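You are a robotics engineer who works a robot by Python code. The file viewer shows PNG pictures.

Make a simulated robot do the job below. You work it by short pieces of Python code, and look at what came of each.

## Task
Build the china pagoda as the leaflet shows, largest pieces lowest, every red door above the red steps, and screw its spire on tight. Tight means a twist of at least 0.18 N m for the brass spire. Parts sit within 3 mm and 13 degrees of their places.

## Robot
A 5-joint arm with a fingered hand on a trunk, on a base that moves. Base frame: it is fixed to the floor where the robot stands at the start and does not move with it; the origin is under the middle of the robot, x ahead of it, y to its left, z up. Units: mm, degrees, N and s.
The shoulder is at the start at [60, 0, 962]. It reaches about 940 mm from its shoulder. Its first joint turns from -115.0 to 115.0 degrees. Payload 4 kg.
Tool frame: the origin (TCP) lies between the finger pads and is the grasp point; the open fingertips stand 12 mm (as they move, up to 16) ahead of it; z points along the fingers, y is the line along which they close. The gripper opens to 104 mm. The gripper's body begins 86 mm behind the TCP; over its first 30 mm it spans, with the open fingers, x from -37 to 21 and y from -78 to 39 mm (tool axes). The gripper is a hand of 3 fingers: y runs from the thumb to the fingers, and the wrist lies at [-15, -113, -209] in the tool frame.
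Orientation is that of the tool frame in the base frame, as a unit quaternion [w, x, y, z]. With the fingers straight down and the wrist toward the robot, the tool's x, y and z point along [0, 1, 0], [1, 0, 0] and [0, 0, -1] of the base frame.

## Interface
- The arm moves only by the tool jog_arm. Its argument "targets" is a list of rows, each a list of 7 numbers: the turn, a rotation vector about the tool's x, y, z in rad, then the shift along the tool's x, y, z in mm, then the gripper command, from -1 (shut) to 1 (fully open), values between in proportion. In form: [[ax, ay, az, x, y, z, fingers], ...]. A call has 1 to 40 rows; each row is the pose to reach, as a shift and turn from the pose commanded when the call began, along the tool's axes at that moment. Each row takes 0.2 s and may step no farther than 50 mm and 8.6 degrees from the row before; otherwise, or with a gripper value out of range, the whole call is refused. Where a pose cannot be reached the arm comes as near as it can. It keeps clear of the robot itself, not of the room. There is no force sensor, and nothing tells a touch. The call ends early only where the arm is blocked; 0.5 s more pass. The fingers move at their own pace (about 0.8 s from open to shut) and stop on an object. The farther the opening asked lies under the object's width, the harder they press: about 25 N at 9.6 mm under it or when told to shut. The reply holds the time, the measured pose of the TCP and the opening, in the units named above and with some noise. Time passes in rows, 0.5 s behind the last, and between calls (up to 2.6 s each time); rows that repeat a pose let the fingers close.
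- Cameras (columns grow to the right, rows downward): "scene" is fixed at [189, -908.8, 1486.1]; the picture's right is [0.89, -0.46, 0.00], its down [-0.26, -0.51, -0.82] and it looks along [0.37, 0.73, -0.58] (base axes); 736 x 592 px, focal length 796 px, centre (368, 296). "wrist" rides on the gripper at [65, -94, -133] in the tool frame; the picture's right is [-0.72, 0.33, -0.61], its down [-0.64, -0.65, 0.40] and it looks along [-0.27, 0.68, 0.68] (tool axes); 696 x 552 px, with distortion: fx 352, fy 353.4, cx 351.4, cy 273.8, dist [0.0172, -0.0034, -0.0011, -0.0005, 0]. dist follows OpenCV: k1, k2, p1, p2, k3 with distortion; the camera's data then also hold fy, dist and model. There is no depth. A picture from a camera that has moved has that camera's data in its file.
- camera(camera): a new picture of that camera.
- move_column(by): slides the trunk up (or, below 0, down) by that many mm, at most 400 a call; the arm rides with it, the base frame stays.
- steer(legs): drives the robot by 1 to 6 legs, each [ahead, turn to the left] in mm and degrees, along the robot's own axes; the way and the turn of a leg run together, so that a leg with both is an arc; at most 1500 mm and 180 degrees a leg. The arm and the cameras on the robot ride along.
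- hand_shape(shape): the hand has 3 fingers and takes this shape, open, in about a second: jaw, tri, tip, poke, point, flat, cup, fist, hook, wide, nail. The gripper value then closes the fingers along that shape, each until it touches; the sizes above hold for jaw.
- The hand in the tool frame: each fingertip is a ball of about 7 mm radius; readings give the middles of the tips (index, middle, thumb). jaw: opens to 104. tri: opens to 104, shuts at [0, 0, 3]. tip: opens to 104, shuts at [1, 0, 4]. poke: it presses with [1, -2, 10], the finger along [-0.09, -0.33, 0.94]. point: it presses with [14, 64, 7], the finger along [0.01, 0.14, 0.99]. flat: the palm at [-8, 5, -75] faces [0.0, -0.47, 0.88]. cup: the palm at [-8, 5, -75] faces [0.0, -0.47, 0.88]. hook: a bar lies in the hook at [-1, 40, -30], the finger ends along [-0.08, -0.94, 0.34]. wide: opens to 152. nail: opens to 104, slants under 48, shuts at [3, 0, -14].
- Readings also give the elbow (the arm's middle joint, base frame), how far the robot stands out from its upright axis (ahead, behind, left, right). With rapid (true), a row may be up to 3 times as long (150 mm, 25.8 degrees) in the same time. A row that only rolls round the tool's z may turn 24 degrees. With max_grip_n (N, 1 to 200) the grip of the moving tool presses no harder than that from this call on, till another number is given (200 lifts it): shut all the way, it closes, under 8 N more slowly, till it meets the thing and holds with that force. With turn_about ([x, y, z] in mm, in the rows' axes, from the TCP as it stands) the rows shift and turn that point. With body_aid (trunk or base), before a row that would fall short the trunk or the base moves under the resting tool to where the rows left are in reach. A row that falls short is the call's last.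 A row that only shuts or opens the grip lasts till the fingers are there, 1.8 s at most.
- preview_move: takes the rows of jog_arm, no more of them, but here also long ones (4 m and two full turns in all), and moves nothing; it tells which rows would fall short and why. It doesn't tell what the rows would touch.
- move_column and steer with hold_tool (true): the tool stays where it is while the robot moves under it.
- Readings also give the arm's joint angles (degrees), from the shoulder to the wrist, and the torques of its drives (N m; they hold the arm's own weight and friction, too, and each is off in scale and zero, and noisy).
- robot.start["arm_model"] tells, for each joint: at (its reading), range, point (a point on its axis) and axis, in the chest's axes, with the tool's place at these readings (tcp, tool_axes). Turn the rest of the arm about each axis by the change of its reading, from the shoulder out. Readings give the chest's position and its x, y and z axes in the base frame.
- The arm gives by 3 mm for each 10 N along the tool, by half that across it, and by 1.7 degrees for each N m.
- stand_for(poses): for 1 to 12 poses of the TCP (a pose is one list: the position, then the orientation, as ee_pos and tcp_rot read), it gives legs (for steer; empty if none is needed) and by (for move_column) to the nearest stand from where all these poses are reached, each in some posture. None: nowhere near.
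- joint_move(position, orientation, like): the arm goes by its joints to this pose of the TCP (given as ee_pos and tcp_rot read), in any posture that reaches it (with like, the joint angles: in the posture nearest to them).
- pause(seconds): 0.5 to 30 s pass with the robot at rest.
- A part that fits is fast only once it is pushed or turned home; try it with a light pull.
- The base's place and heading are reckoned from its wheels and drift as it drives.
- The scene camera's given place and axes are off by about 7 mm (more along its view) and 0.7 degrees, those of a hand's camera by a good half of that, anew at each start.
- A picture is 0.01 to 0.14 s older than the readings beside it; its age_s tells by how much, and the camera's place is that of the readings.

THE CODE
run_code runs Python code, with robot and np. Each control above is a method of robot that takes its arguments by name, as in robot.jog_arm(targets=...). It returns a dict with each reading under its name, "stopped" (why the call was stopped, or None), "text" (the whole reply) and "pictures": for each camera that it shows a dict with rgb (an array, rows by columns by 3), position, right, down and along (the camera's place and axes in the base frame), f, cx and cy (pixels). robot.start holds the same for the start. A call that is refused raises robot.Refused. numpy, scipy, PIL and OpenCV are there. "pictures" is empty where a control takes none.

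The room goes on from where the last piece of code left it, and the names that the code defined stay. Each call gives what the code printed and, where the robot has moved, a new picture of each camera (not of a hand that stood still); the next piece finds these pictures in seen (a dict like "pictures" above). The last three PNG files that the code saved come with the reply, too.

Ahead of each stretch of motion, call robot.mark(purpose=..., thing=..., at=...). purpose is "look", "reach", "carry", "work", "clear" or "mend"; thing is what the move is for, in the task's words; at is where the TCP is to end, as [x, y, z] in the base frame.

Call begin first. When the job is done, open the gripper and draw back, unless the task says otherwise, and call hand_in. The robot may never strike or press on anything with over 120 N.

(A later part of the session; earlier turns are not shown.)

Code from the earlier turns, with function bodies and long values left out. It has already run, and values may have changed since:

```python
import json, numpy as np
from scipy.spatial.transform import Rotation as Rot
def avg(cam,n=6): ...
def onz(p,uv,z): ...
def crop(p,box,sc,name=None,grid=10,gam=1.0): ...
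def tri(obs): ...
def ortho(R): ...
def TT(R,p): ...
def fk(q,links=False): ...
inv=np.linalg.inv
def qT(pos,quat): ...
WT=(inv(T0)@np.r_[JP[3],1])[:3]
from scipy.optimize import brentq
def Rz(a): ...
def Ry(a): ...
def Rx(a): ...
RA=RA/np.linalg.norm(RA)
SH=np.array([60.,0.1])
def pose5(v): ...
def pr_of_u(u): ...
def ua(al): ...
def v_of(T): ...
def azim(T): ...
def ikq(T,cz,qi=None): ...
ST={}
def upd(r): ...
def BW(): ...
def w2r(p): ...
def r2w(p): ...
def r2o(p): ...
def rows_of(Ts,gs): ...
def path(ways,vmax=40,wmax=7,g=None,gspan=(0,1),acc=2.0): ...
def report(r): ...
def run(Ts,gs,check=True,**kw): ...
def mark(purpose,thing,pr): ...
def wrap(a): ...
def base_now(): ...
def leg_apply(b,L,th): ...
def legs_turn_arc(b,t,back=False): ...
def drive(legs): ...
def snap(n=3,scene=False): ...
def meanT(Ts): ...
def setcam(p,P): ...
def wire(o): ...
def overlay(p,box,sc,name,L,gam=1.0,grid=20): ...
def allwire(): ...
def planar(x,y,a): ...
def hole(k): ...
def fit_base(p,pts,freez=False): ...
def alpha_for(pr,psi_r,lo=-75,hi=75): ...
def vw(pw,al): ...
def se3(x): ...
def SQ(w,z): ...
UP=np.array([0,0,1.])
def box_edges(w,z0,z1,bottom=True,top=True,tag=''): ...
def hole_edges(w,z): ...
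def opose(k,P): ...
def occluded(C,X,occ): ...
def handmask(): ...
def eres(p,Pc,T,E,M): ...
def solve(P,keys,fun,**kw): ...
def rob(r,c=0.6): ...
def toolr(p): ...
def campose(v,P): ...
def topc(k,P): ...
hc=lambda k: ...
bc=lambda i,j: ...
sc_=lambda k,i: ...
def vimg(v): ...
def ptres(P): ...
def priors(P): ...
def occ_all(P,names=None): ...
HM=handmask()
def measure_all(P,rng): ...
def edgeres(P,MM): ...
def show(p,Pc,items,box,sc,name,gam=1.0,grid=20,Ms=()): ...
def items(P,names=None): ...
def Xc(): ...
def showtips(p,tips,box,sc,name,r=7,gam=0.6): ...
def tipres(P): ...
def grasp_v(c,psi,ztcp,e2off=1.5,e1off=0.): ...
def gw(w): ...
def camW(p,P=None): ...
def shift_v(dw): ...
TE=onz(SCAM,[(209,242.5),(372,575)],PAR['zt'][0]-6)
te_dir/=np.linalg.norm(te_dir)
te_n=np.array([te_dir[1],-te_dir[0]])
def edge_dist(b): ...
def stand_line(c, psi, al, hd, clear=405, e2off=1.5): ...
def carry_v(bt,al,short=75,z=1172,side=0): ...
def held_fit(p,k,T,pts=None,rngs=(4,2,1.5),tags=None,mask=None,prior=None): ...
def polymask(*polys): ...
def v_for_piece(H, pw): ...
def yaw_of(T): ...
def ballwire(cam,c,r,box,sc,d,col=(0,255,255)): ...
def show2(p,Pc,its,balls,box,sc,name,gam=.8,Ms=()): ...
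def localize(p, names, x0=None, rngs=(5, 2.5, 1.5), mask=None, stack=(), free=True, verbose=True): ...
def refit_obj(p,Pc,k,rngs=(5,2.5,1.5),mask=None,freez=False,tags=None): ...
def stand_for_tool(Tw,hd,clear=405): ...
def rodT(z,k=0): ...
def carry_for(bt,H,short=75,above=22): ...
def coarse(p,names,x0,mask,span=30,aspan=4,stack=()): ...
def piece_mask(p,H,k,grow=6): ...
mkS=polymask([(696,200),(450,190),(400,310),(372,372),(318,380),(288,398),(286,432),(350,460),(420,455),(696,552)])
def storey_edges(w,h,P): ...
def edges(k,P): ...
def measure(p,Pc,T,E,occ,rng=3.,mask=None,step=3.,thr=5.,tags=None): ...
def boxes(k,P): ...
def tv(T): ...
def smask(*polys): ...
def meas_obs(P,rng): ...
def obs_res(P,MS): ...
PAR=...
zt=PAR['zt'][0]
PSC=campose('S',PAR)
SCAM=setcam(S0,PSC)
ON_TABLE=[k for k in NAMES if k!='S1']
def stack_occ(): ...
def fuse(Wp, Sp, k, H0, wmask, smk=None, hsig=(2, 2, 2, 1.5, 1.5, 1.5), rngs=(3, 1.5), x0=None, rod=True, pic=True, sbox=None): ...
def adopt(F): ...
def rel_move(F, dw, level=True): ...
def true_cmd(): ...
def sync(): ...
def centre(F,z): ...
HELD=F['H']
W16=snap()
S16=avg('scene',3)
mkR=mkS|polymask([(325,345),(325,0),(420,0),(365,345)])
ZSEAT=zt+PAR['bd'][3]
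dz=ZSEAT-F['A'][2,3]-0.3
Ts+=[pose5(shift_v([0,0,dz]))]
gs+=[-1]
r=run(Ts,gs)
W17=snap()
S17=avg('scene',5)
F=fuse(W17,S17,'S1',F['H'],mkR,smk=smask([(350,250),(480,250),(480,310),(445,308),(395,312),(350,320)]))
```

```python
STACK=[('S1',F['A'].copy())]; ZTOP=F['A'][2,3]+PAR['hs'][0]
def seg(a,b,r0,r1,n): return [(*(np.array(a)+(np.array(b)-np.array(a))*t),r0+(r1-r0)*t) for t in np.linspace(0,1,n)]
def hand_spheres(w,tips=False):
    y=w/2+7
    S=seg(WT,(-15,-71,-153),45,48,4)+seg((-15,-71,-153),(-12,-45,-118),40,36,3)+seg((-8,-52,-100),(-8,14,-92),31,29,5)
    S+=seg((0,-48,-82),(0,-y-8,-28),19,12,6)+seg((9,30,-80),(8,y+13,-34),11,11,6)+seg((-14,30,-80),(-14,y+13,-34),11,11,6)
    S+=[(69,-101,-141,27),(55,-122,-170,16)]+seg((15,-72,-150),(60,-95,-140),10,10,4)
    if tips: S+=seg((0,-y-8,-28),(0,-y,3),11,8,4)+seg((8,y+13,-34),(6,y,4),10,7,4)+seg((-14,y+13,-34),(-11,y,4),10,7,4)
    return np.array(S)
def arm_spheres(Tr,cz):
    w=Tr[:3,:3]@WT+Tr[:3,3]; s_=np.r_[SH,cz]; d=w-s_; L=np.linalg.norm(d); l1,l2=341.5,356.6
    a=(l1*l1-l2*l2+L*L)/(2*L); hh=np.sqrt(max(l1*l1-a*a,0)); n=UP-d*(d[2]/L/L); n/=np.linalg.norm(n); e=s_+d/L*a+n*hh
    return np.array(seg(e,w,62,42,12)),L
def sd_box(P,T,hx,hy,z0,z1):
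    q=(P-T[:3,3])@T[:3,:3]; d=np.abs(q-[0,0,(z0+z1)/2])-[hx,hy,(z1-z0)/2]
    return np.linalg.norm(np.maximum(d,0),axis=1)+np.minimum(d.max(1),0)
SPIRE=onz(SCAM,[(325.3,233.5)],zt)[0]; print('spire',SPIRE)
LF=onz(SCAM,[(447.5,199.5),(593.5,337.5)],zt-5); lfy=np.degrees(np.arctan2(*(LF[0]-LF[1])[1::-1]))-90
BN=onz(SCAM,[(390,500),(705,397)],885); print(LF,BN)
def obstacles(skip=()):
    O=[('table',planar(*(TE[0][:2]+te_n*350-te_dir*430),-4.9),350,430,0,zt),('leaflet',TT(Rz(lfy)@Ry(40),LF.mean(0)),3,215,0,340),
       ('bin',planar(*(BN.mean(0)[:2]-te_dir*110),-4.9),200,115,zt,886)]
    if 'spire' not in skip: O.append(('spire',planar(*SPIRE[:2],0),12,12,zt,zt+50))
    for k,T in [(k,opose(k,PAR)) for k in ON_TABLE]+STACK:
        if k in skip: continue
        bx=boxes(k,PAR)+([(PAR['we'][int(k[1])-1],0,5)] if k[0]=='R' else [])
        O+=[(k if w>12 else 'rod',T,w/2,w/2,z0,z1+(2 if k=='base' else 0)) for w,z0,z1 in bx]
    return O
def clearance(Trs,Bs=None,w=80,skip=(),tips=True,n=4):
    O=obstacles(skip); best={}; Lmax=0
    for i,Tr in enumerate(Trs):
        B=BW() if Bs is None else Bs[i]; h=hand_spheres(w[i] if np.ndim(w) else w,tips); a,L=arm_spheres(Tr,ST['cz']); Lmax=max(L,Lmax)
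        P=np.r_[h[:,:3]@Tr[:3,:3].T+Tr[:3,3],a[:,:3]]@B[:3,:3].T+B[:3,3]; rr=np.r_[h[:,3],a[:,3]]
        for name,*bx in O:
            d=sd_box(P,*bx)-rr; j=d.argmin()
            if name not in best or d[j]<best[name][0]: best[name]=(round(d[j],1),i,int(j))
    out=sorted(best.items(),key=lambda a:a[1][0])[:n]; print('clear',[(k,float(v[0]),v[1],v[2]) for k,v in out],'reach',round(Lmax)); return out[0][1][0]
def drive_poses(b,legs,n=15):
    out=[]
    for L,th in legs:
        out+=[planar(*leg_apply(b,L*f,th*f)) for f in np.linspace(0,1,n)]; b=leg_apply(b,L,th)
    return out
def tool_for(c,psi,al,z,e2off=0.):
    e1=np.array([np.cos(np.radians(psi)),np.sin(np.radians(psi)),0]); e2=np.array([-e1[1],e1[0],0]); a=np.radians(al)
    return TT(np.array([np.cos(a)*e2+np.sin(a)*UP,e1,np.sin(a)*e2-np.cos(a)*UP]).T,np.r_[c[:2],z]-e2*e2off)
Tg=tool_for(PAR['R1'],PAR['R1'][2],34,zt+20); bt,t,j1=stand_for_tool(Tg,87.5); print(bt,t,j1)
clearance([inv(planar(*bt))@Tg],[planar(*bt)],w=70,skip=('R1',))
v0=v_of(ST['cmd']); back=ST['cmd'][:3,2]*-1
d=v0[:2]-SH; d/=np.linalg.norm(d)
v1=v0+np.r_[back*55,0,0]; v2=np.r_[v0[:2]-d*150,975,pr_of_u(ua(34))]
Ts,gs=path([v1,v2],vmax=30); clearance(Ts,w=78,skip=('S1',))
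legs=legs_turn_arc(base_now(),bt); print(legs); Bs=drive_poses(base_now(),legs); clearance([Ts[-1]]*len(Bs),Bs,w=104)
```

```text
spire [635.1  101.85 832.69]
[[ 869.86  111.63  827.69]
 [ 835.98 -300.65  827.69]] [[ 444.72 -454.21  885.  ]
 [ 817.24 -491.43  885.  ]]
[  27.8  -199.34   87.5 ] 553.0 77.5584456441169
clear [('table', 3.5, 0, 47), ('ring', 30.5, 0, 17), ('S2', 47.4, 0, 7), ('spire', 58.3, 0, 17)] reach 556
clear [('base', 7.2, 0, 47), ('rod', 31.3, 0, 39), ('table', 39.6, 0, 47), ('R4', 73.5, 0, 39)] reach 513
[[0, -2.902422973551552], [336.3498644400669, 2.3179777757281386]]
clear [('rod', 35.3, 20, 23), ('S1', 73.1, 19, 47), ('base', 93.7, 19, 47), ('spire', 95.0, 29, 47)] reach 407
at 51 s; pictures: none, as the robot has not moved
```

```python
def rail_leg(Tw,th=0.,b=None):
    b=base_now() if b is None else b
    R=Tw[:3,:3]; w=(R@WT+Tw[:3,3])[:2]; rr=(R@RA)[:2]; rr/=np.linalg.norm(rr)
    def f(L):
        c=leg_apply(b,L,th); d=w-(planar(*c)@np.r_[SH,0,1])[:2]; return d[0]*rr[1]-d[1]*rr[0]
    L=brentq(f,-1400,1400); c=leg_apply(b,L,th); d=w-(planar(*c)@np.r_[SH,0,1])[:2]
    print('leg',round(L),th,'to',c,'edge',round(edge_dist(c)),'wrist dist',round(np.linalg.norm(d)),'joint1',round(c[2]-np.degrees(np.arctan2(rr[1],rr[0])),1)); return [[L,th]],c
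ST['D']=planar(7.6,-533.5,88.08)@inv(ST['B'])
mark('clear','largest storey',v2[:3])
ST['g']=gw(78); Ts,gs=path([v1,v2],vmax=32); r=run([ST['cmd']]+Ts,[gw(78)]+gs)
robot.mark(purpose='reach',thing='largest roof',at=[735,21,852])
r=robot.hand_shape(shape='tip'); upd(r); ST['g']=1.0; print(r['fingertips'],r['width'])
legs,c=rail_leg(Tg,-1.5); b_before=base_now(); drive(legs); sync()
W19=snap(); S19=avg('scene',4)
def relocate(p,mask=None,co=True):
    mask=HM if mask is None else mask
    x0=coarse(p,ON_TABLE,base_now(),mask,stack=stack_occ()) if co else base_now()
    x,Pc,MM=localize(p,ON_TABLE,x0,rngs=(2.5,1.5),mask=mask,stack=stack_occ()); ST['D']=planar(*x[:3])@inv(ST['B']); return Pc
Pc=relocate(W19); print('aim',c)
show(W19,Pc,items(PAR,ON_TABLE)+[(T,edges(k,PAR)) for k,T in STACK],(0,0,696,552),2,'a.png',grid=50)
```

```text
t 54.2 stop None tcpW [ 498.69 -247.46  975.  ] err [ 0.37 -3.55  0.  ] [-0.16 -0.01  0.06] w 78.4 q [ 67.3   1.8 120.8   8.9  48.2] cz 961.2
[[0.5, 55.4, 3.1], [-8.9, -4.4, -41.7], [-0.3, -59.1, 0.7]] 92.9
leg 334 -1.5 to [  23.49 -199.89   86.57] edge 410 wrist dist 556 joint1 76.6
aim [  23.49 -199.89   86.57] odo [  23.09 -196.82   86.93] stop None
t 57.5 stop None tcpW [517.59  77.79 975.3 ] err [-1.16 -1.86  0.3 ] [-0.21  0.03  0.27] w 92.8 q [ 67.3   1.7 120.8   8.9  48.2] cz 962.2
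sync [-0.91 -1.55  0.36] 0.47
coarse [-0.54 -5.74 -0.11] [-1.9 -1.9 -1.9 -1.9 -1.9]
loc [  22.92 -201.86   86.85] noise [-0.27 -0.    0.39  0.06  0.03  0.04] n 255 med 0.138
aim [  23.49 -199.89   86.57]
at 58 s; pictures: scene, wrist, a.png
```

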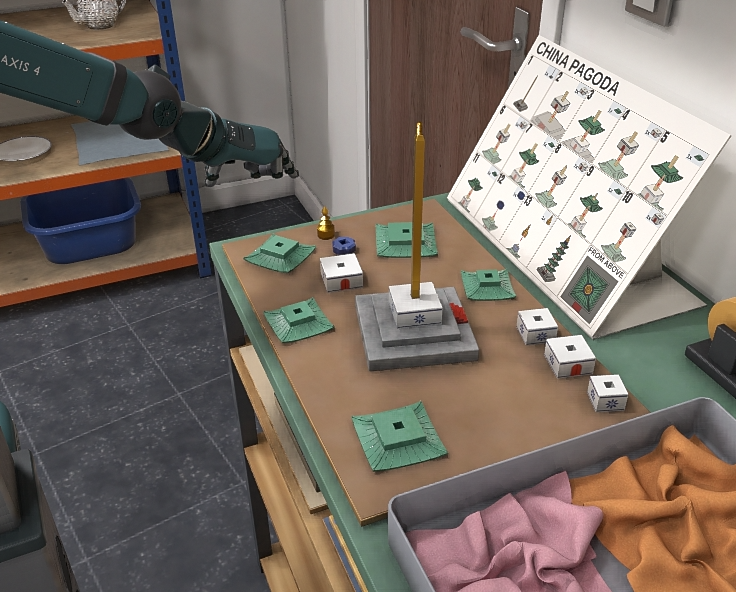

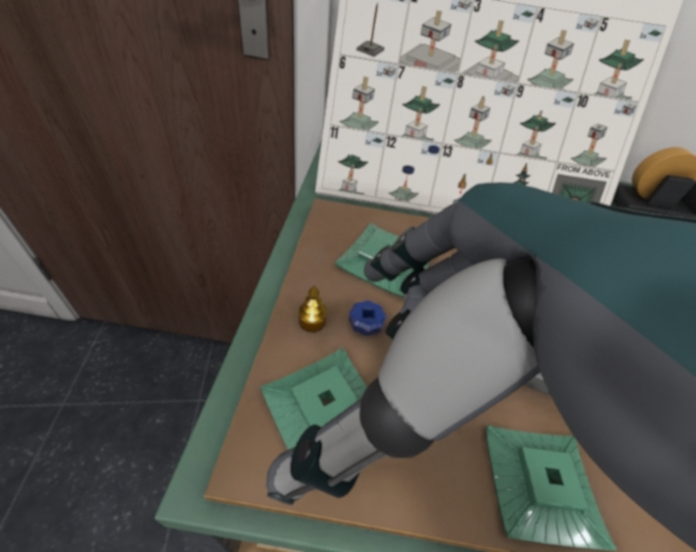

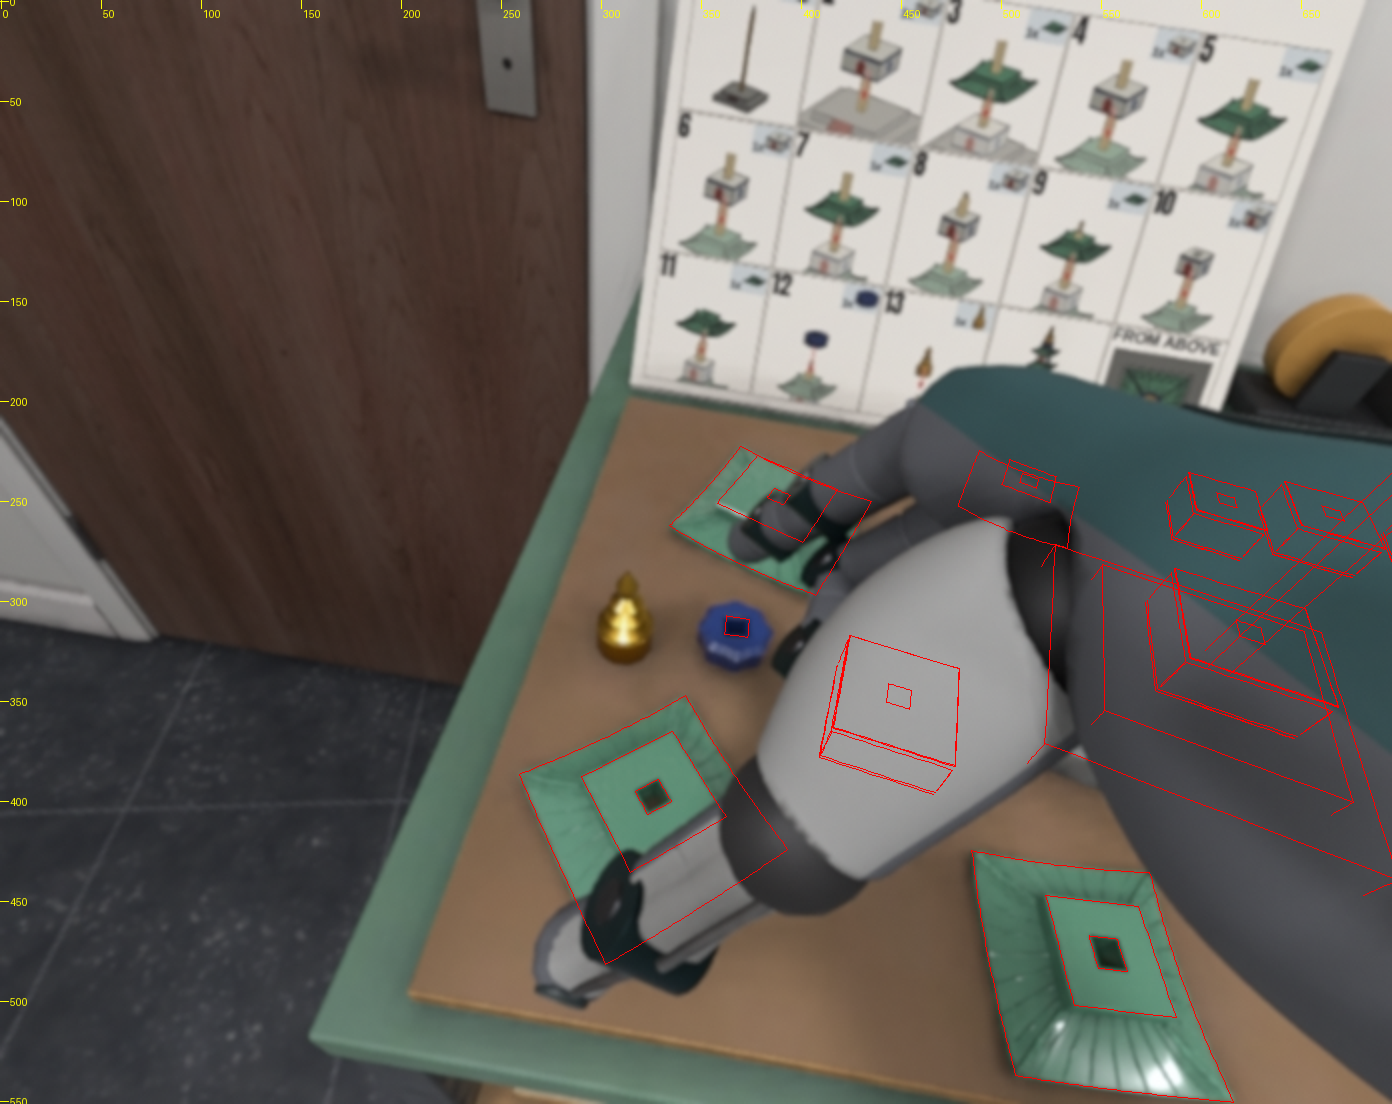

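```python
v,al=grasp_v(PAR['R1'],PAR['R1'][2],zt+21,e2off=2.0); print(al)
mark('reach','largest roof',v[:3])
v0=v_of(ST['cmd']); mid=v0+(v-v0)*0.7; mid[2]=945
Ts,gs=path([mid,v+[0,0,28,0,0]],vmax=36,g=gw(70),gspan=(0,.6)); clearance(Ts,w=80); r=run(Ts,gs); print(r['fingertips'])
W20=snap(); S20=avg('scene',4); Pc=relocate(W20,co=False); xs,M=refit_obj(W20,Pc,'R1',freez=True)
Tw=Pc@inv(Xc()); tips=W20['tips']@Tw[:3,:3].T+Tw[:3,3]; print(tips)
show2(W20,Pc,items(PAR,ON_TABLE),tips,(200,230,480,500),4.5,'a.png',Ms=[M])
crop(W17,(0,185,190,320),7,'b.png',gam=.7)
show2(S20,PSC,items(PAR,['R1']),tips,(355,180,455,270),12,'c.png')
```

```text
34.018409614797314
clear [('R1', 21.7, 9, 47), ('table', 32.5, 9, 47), ('ring', 43.4, 9, 39), ('spire', 47.6, 7, 39)] reach 563
t 60.5 stop None tcpW [734.21  20.62 881.2 ] err [ 1.44 -0.5  -0.49] [-0.08  0.08 -0.09] w 70.1 q [76.9 38.2 84.7  8.5 48.3] cz 962.2
[[0.0, 42.1, 3.5], [-8.8, -2.2, -48.1], [0.1, -42.8, 2.7]]
loc [  22.85 -202.02   86.92] noise [-0.68 -0.    1.    0.05 -0.03  0.03] n 194 med 0.186
R1 [734.46  20.9  -26.66   0.31] n 390 med 0.172
[[772.5    4.07 876.85]
 [716.62  -8.45 914.57]
 [696.43  41.76 877.44]]
at 60 s; pictures: scene, wrist, a.png, b.png, c.png
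```

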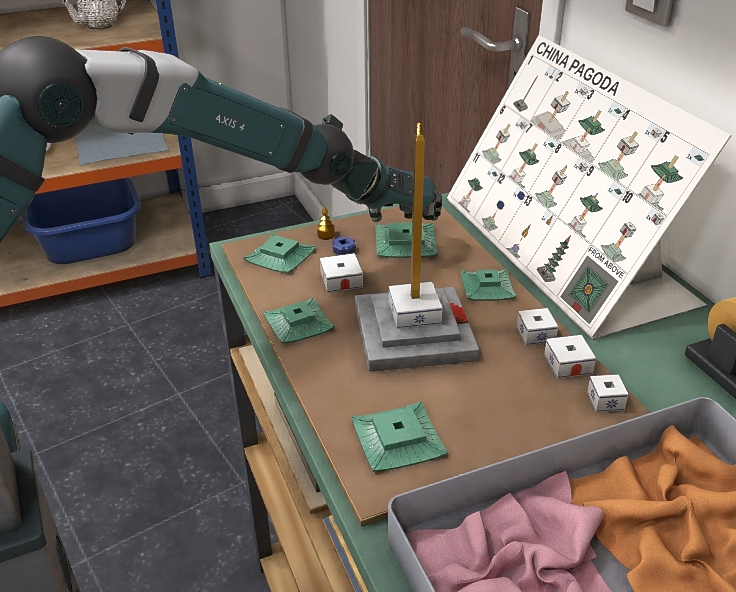

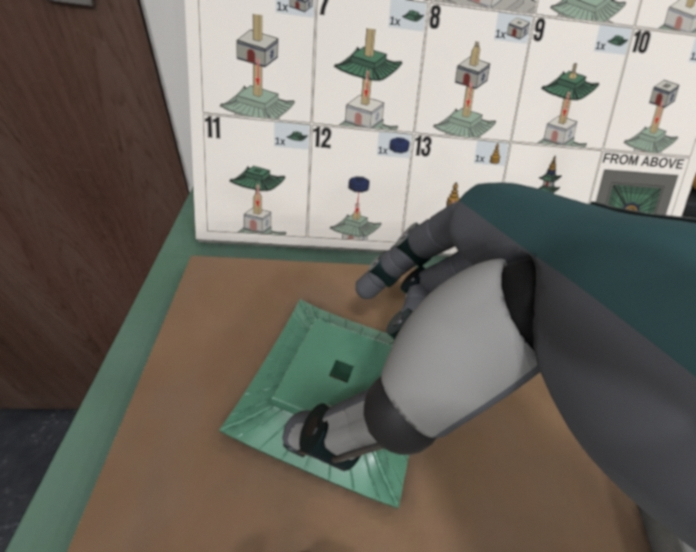

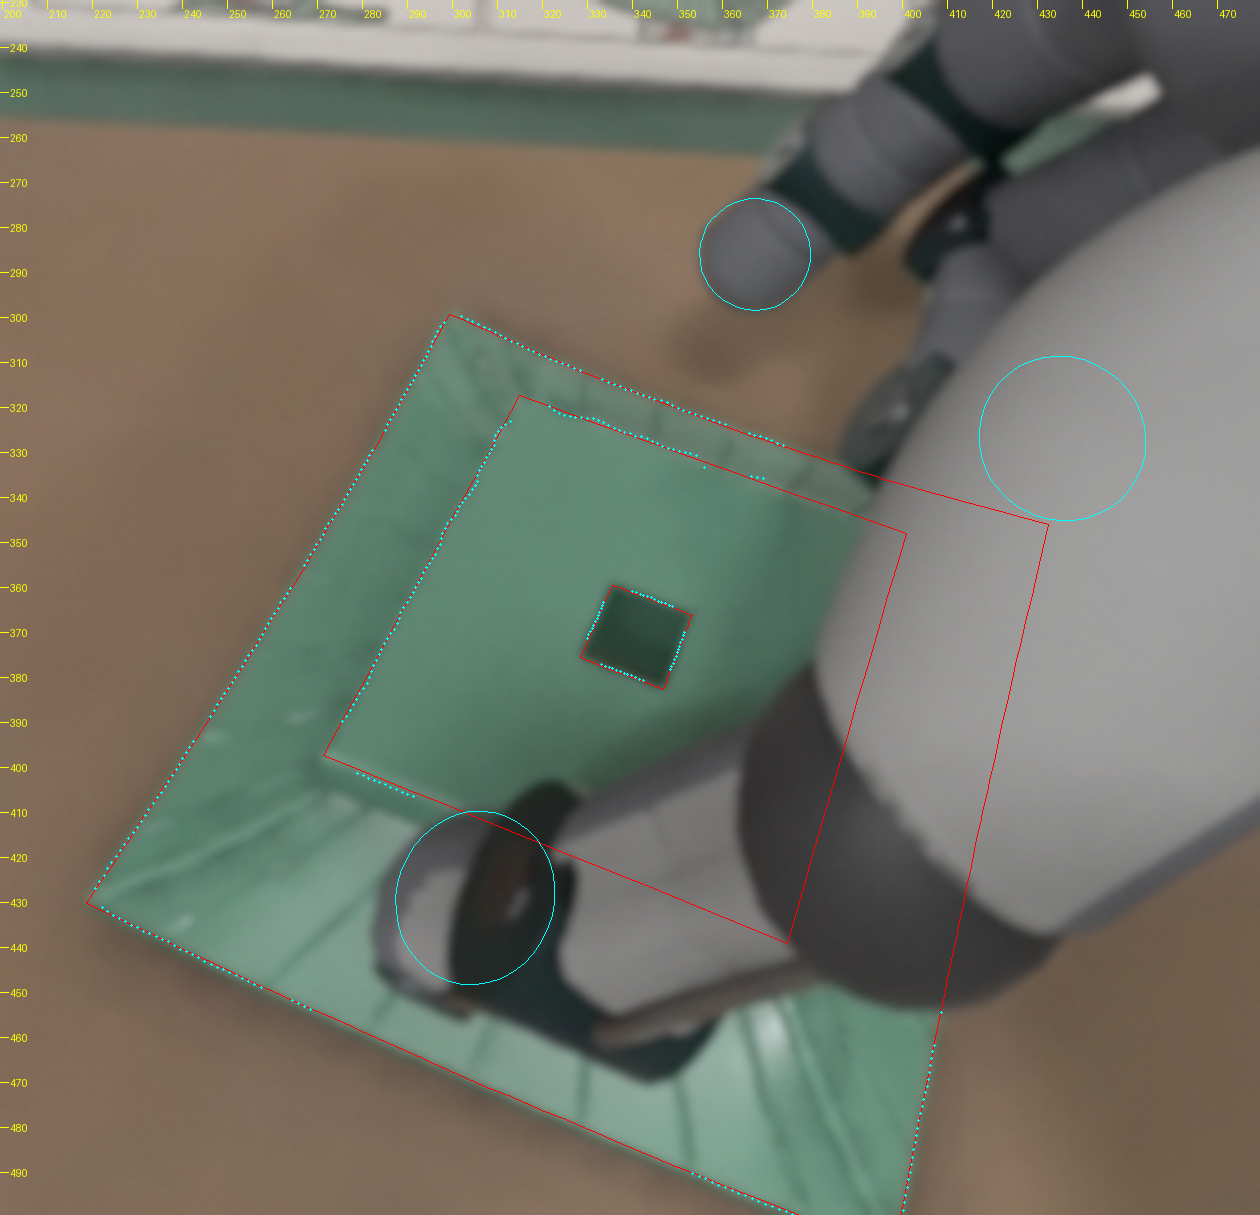

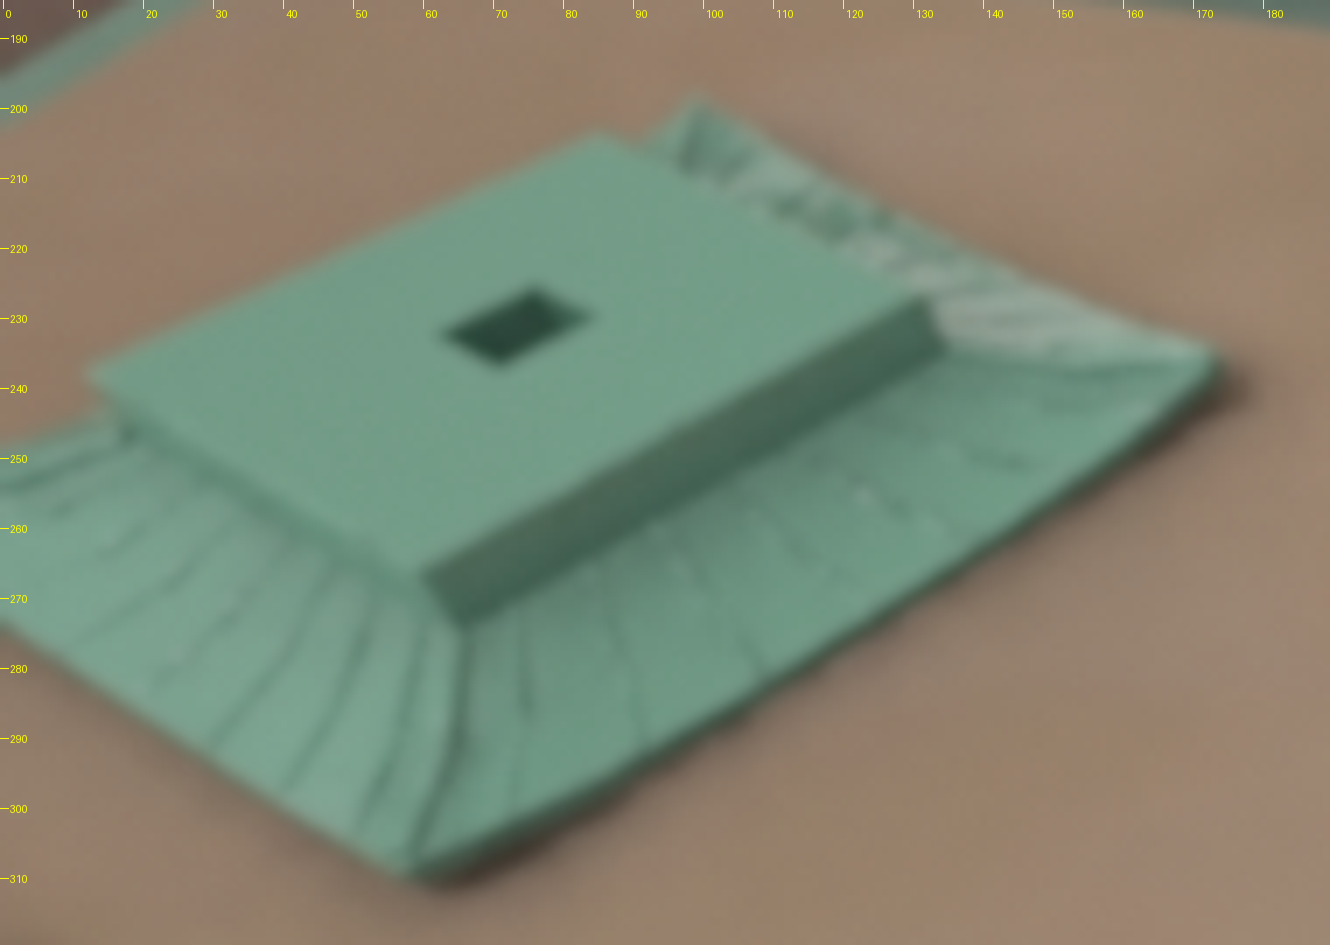

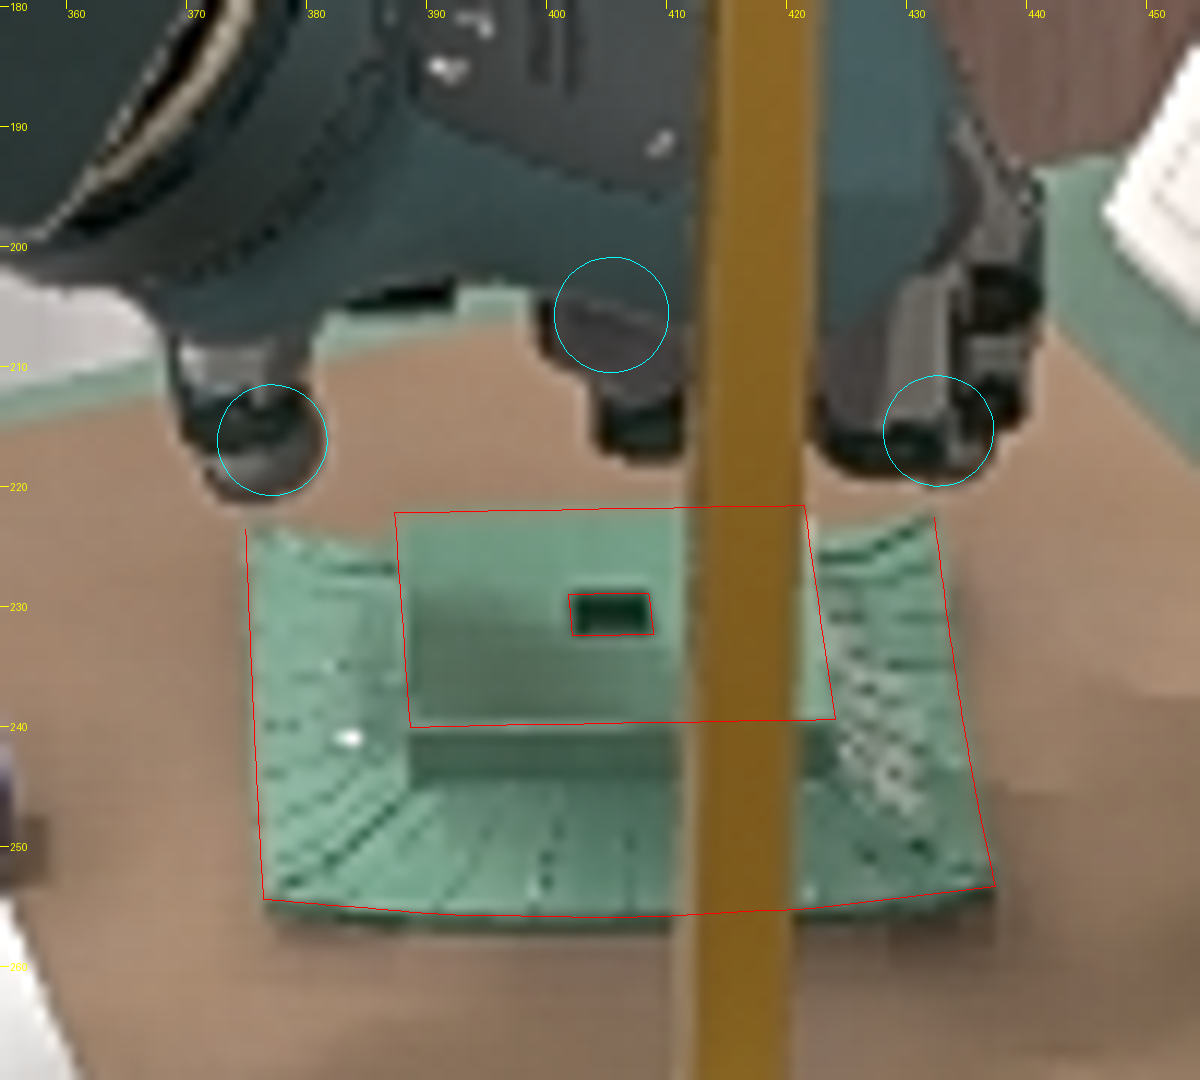

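```python
def tips_in(p,Pc,T):
    Tw=Pc@inv(Xc()); M=inv(T)@Tw; return p['tips']@M[:3,:3].T+M[:3,3]
def pinch_target(p,Pc,k,zc,ztool=3.6,idx=(0,2)):
    # command that puts the middle of the pinch on the part's axis at height zc over the mat
    Tw=Pc@inv(Xc()); c=(Tw@np.array([0,-0.4,ztool,1]))[:3]; return shift_v(np.r_[PAR[k][:2],zt+zc]-c)
xs,M=refit_obj(W20,Pc,'R1'); PAR['R1']=xs[:3]
v=pinch_target(W20,Pc,'R1',16.4); print(v-v_of(ST['cmd']))
Ts,gs=path([v],vmax=10,g=gw(63),gspan=(0,.5)); r=run(Ts,gs); print(r['fingertips'],r['joint torques'])
W21=snap(); S21=avg('scene',4); Pc=relocate(W21,co=False); xs,M=refit_obj(W21,Pc,'R1',freez=True)
print(tips_in(W21,Pc,TT(Rz(xs[2]),[xs[0],xs[1],zt+xs[3]])))
Tw=Pc@inv(Xc()); tips=W21['tips']@Tw[:3,:3].T+Tw[:3,3]
show2(W21,Pc,items(PAR,ON_TABLE),tips,(200,230,480,500),4.5,'a.png',Ms=[M])
show2(S21,PSC,items(PAR,['R1']),tips,(355,180,455,270),12,'c.png')
```

```text
R1 [734.6   20.9  -26.64   0.  ] n 390 med 0.204
[ -2.24  -0.19 -27.61   0.     0.  ]
t 61.8 stop None tcpW [734.42  16.93 855.1 ] err [-0.52 -0.97  1.02] [-0.15 -0.14 -0.12] w 63.1 q [77.1 40.1 85.9  5.4 48.1] cz 962.2
[[0.3, 38.7, 4.4], [-8.8, -2.2, -48.1], [-0.3, -39.9, 3.3]] [0.02, -19.68, 1.4, -7.18, -0.15, -0.84, 0.02]
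loc [  22.04 -200.69   86.87] noise [-0.05 -0.    0.07  0.05 -0.03  0.03] n 204 med 0.202
R1 [734.58  20.9  -26.64   0.03] n 413 med 0.198
[[ 39.5   -0.76  18.73]
 [ -1.57 -37.54  57.11]
 [-39.1   -1.71  19.12]]
at 62 s; pictures: scene, wrist, a.png, c.png
```

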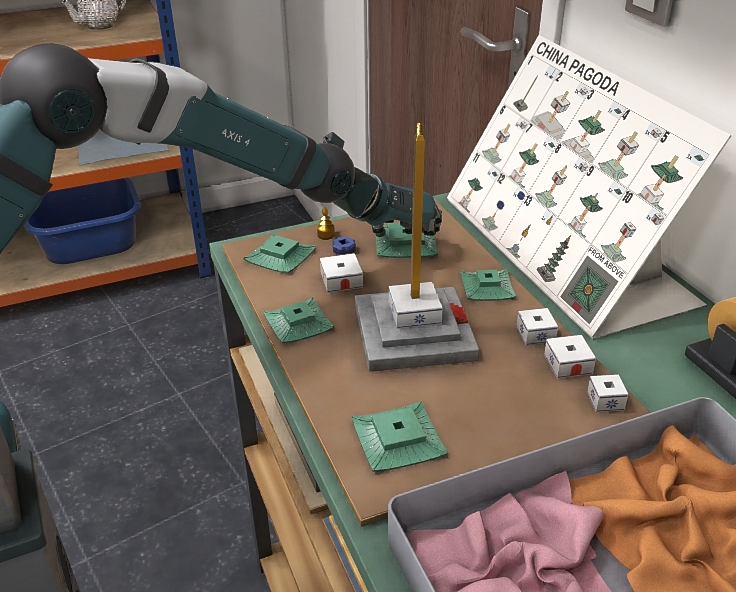

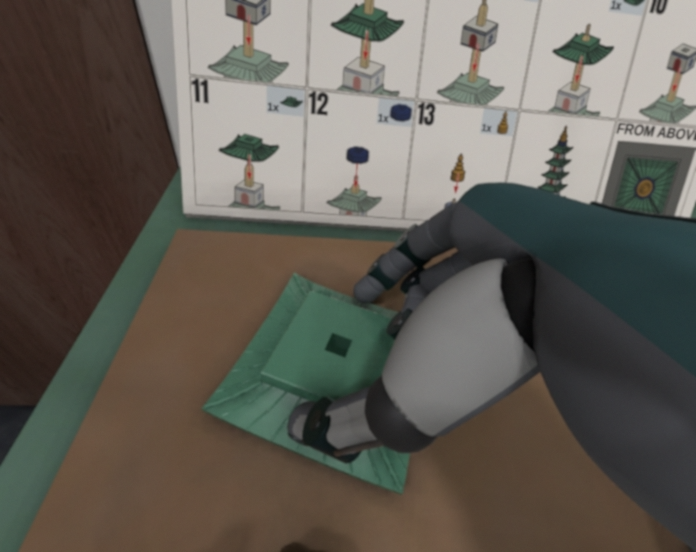

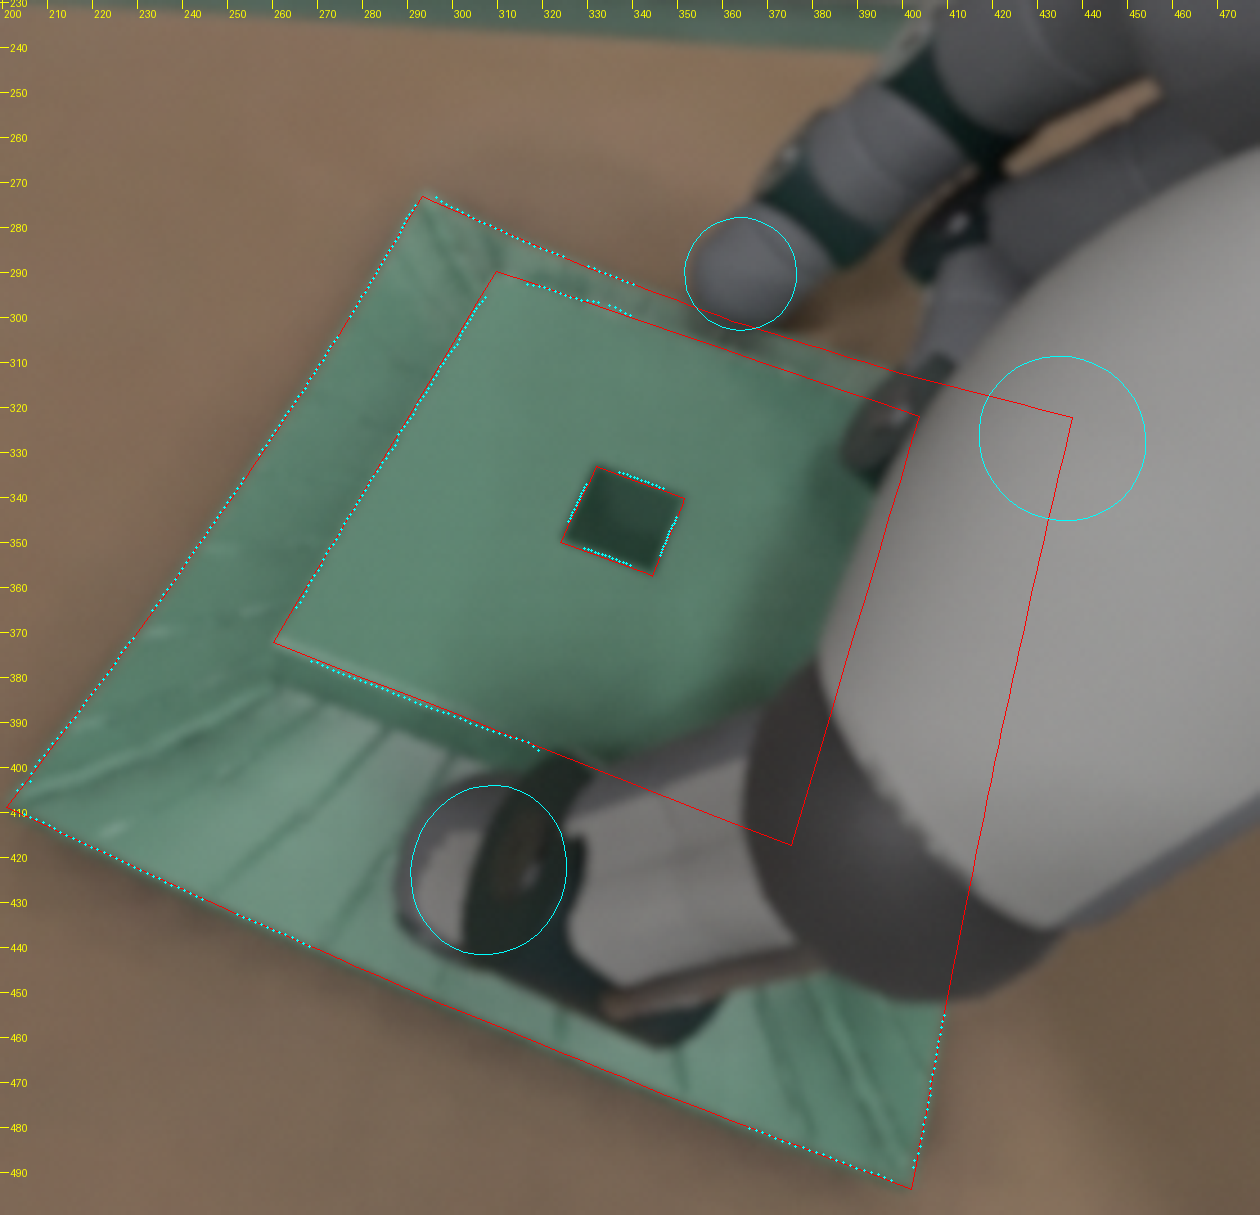

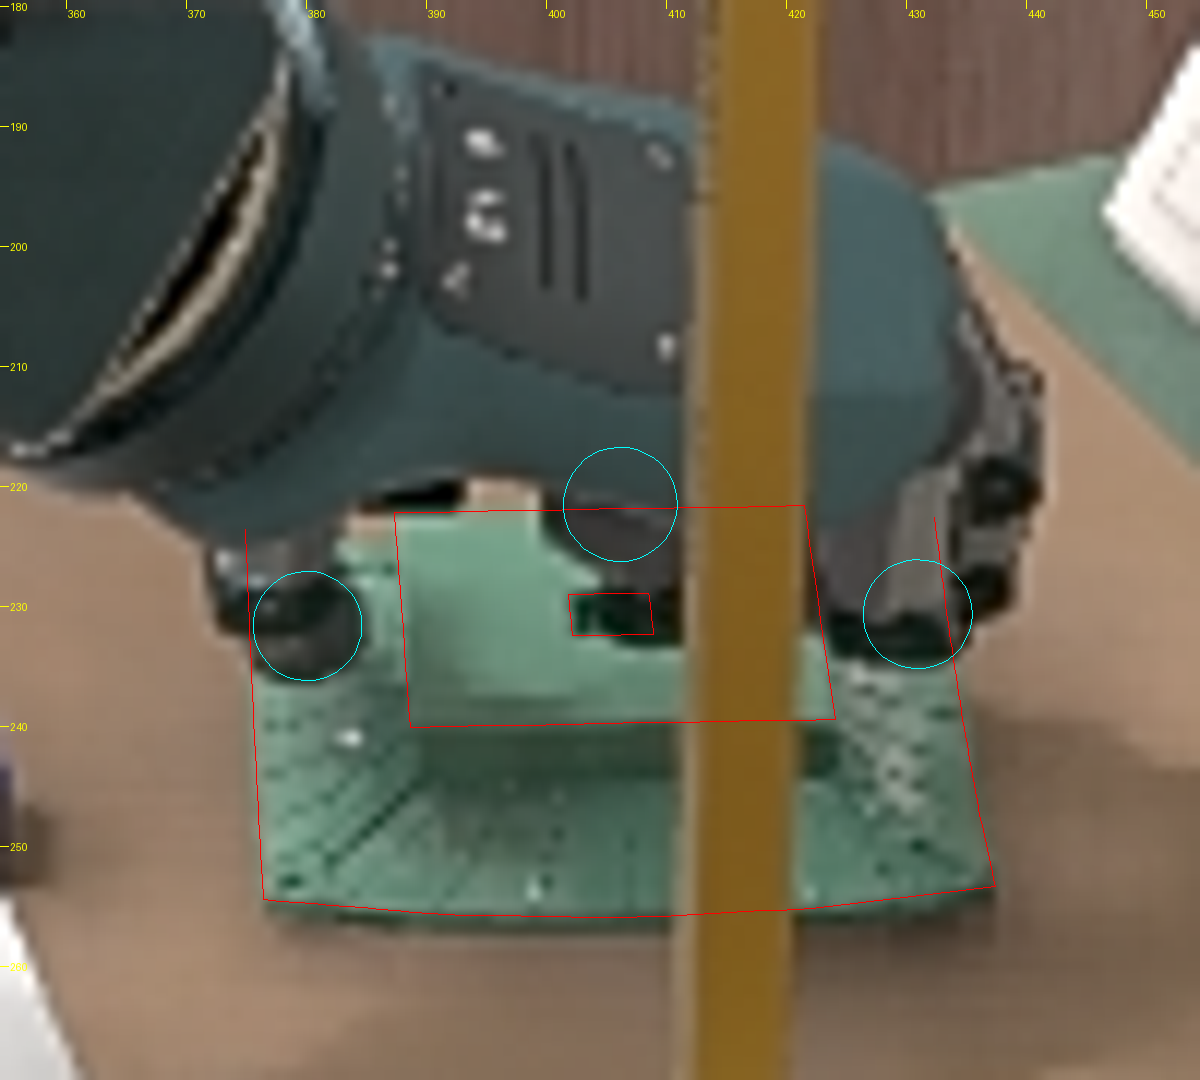

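```python
v=pinch_target(W21,Pc,'R1',16.3,ztool=3.9); print(v-v_of(ST['cmd'])); T=pose5(v)
r=run([T]*5,[ST['g']]*2+[-1]*3,max_grip_n=12); print(r['fingertips'],r['joint torques'])
W22=snap(); Pc=relocate(W22,co=False); xs,M=refit_obj(W22,Pc,'R1',freez=True)
A=TT(Rz(xs[2]),[xs[0],xs[1],zt+xs[3]]); print(tips_in(W22,Pc,A)); HELD=inv(Pc@inv(Xc()))@A
show(W22,Pc,items(PAR,ON_TABLE),(190,230,480,510),4.5,'a.png',Ms=[M],gam=.7)
```

```text
[ 1.27 -0.14 -2.61  0.    0.  ]
t 63.8 stop None tcpW [733.74  20.06 852.3 ] err [ 0.51 -0.65  0.84] [-0.07  0.1  -0.06] w 47.9 q [77.  40.3 86.   5.  48.2] cz 962.2
[[-0.2, 31.1, 3.6], [-9.1, -3.0, -53.2], [-0.2, -33.1, 3.5]] [-0.39, -18.93, 1.57, -7.02, -0.16, -0.41, -0.02]
loc [  22.06 -200.27   86.74] noise [-0.19 -0.    0.28  0.04 -0.03  0.02] n 197 med 0.202
R1 [734.57  20.9  -26.64   0.07] n 402 med 0.203
[[ 32.17  -0.77  16.47]
 [ -2.15 -39.84  58.47]
 [-32.03  -0.6   16.43]]
at 64 s; pictures: scene, wrist, a.png
```

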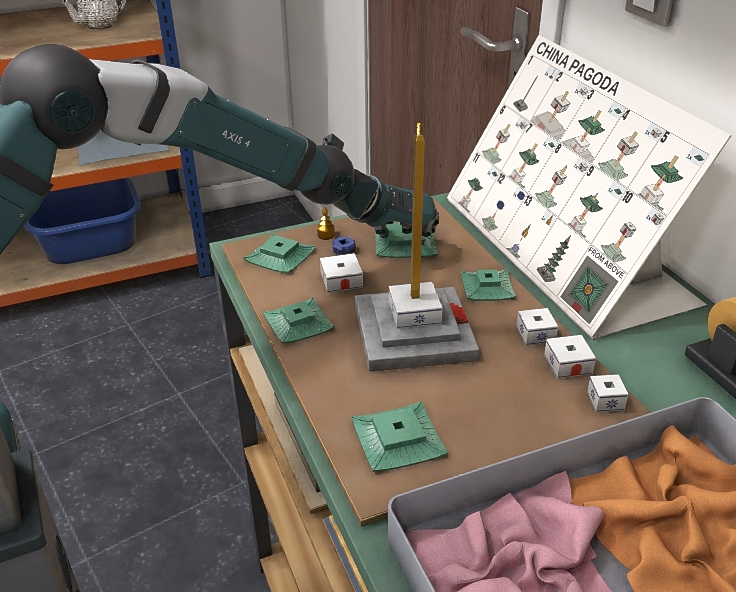

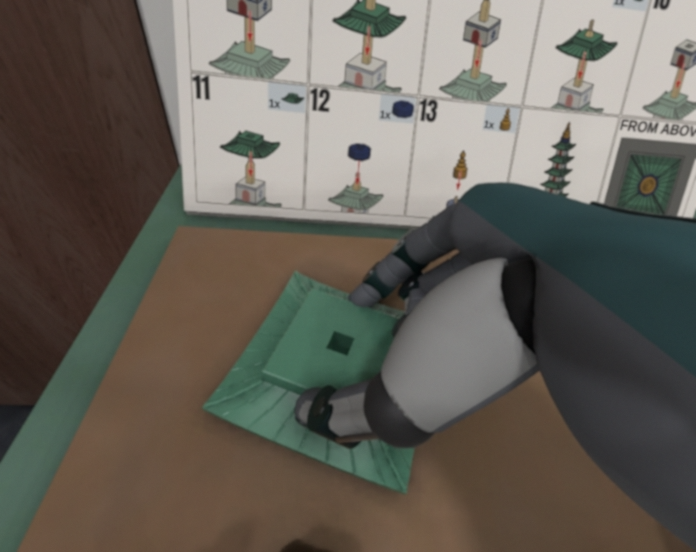

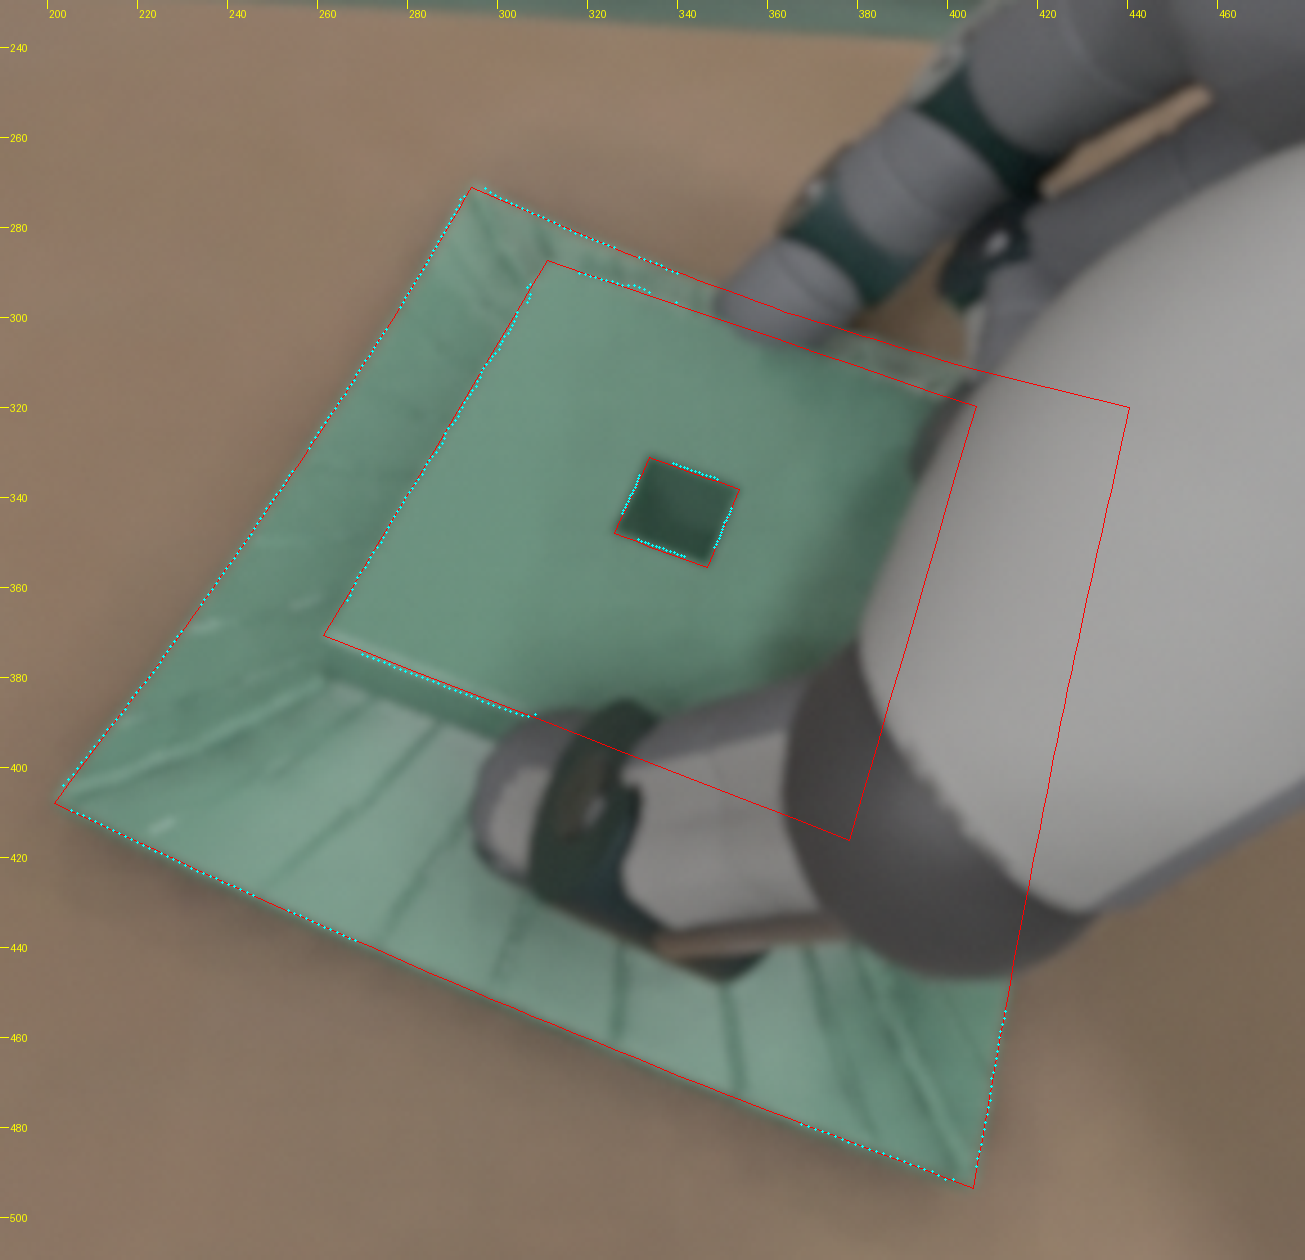

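```python
mkT=polymask([(696,200),(450,190),(400,235),(343,290),(350,312),(392,318),(374,370),(330,380),(290,390),(288,428),(350,453),(420,455),(540,385),(600,552),(696,552)])
robot.mark(purpose='carry',thing='largest roof',at=[630,-183,911])
Ts,gs=path([shift_v([0,0,15])],vmax=6); r=run(Ts,gs); print(r['fingertips'])
W23=snap()
def inhand(p,k,H0,pref,mask,pic=True):
    # change of the part in the hand against a reference picture in which its pose was H0
    Ha,_=held_fit(pref,k,H0,rngs=(1.5,),mask=mask); Hb,M=held_fit(p,k,H0,rngs=(5,2.5,1.5),mask=mask); H=Hb@inv(Ha)@H0; d=inv(H0)@H
    print('in hand: shift',d[:3,3],'turn',np.degrees(Rot.from_matrix(d[:3,:3]).as_rotvec()))
    if pic: show(p,Xc(),[(H,edges(k,PAR))],(190,230,480,510),4,'a.png',Ms=[M],gam=.7)
    return H
H=inhand(W23,'R1',HELD,W22,mkT)
```

```text
t 65.1 stop None tcpW [733.12  18.14 868.1 ] err [-0.18  0.56  1.64] [ 0.02 -0.01 -0.14] w 47.3 q [77.  38.9 85.7  6.7 48.2] cz 962.2
[[-0.2, 31.1, 3.6], [-9.2, -0.8, -59.2], [-0.2, -33.1, 3.5]]
in hand: shift [-0.49 -0.75 -0.12] turn [-0.58 -0.32  0.26]
at 65 s; pictures: scene, wrist, a.png
```

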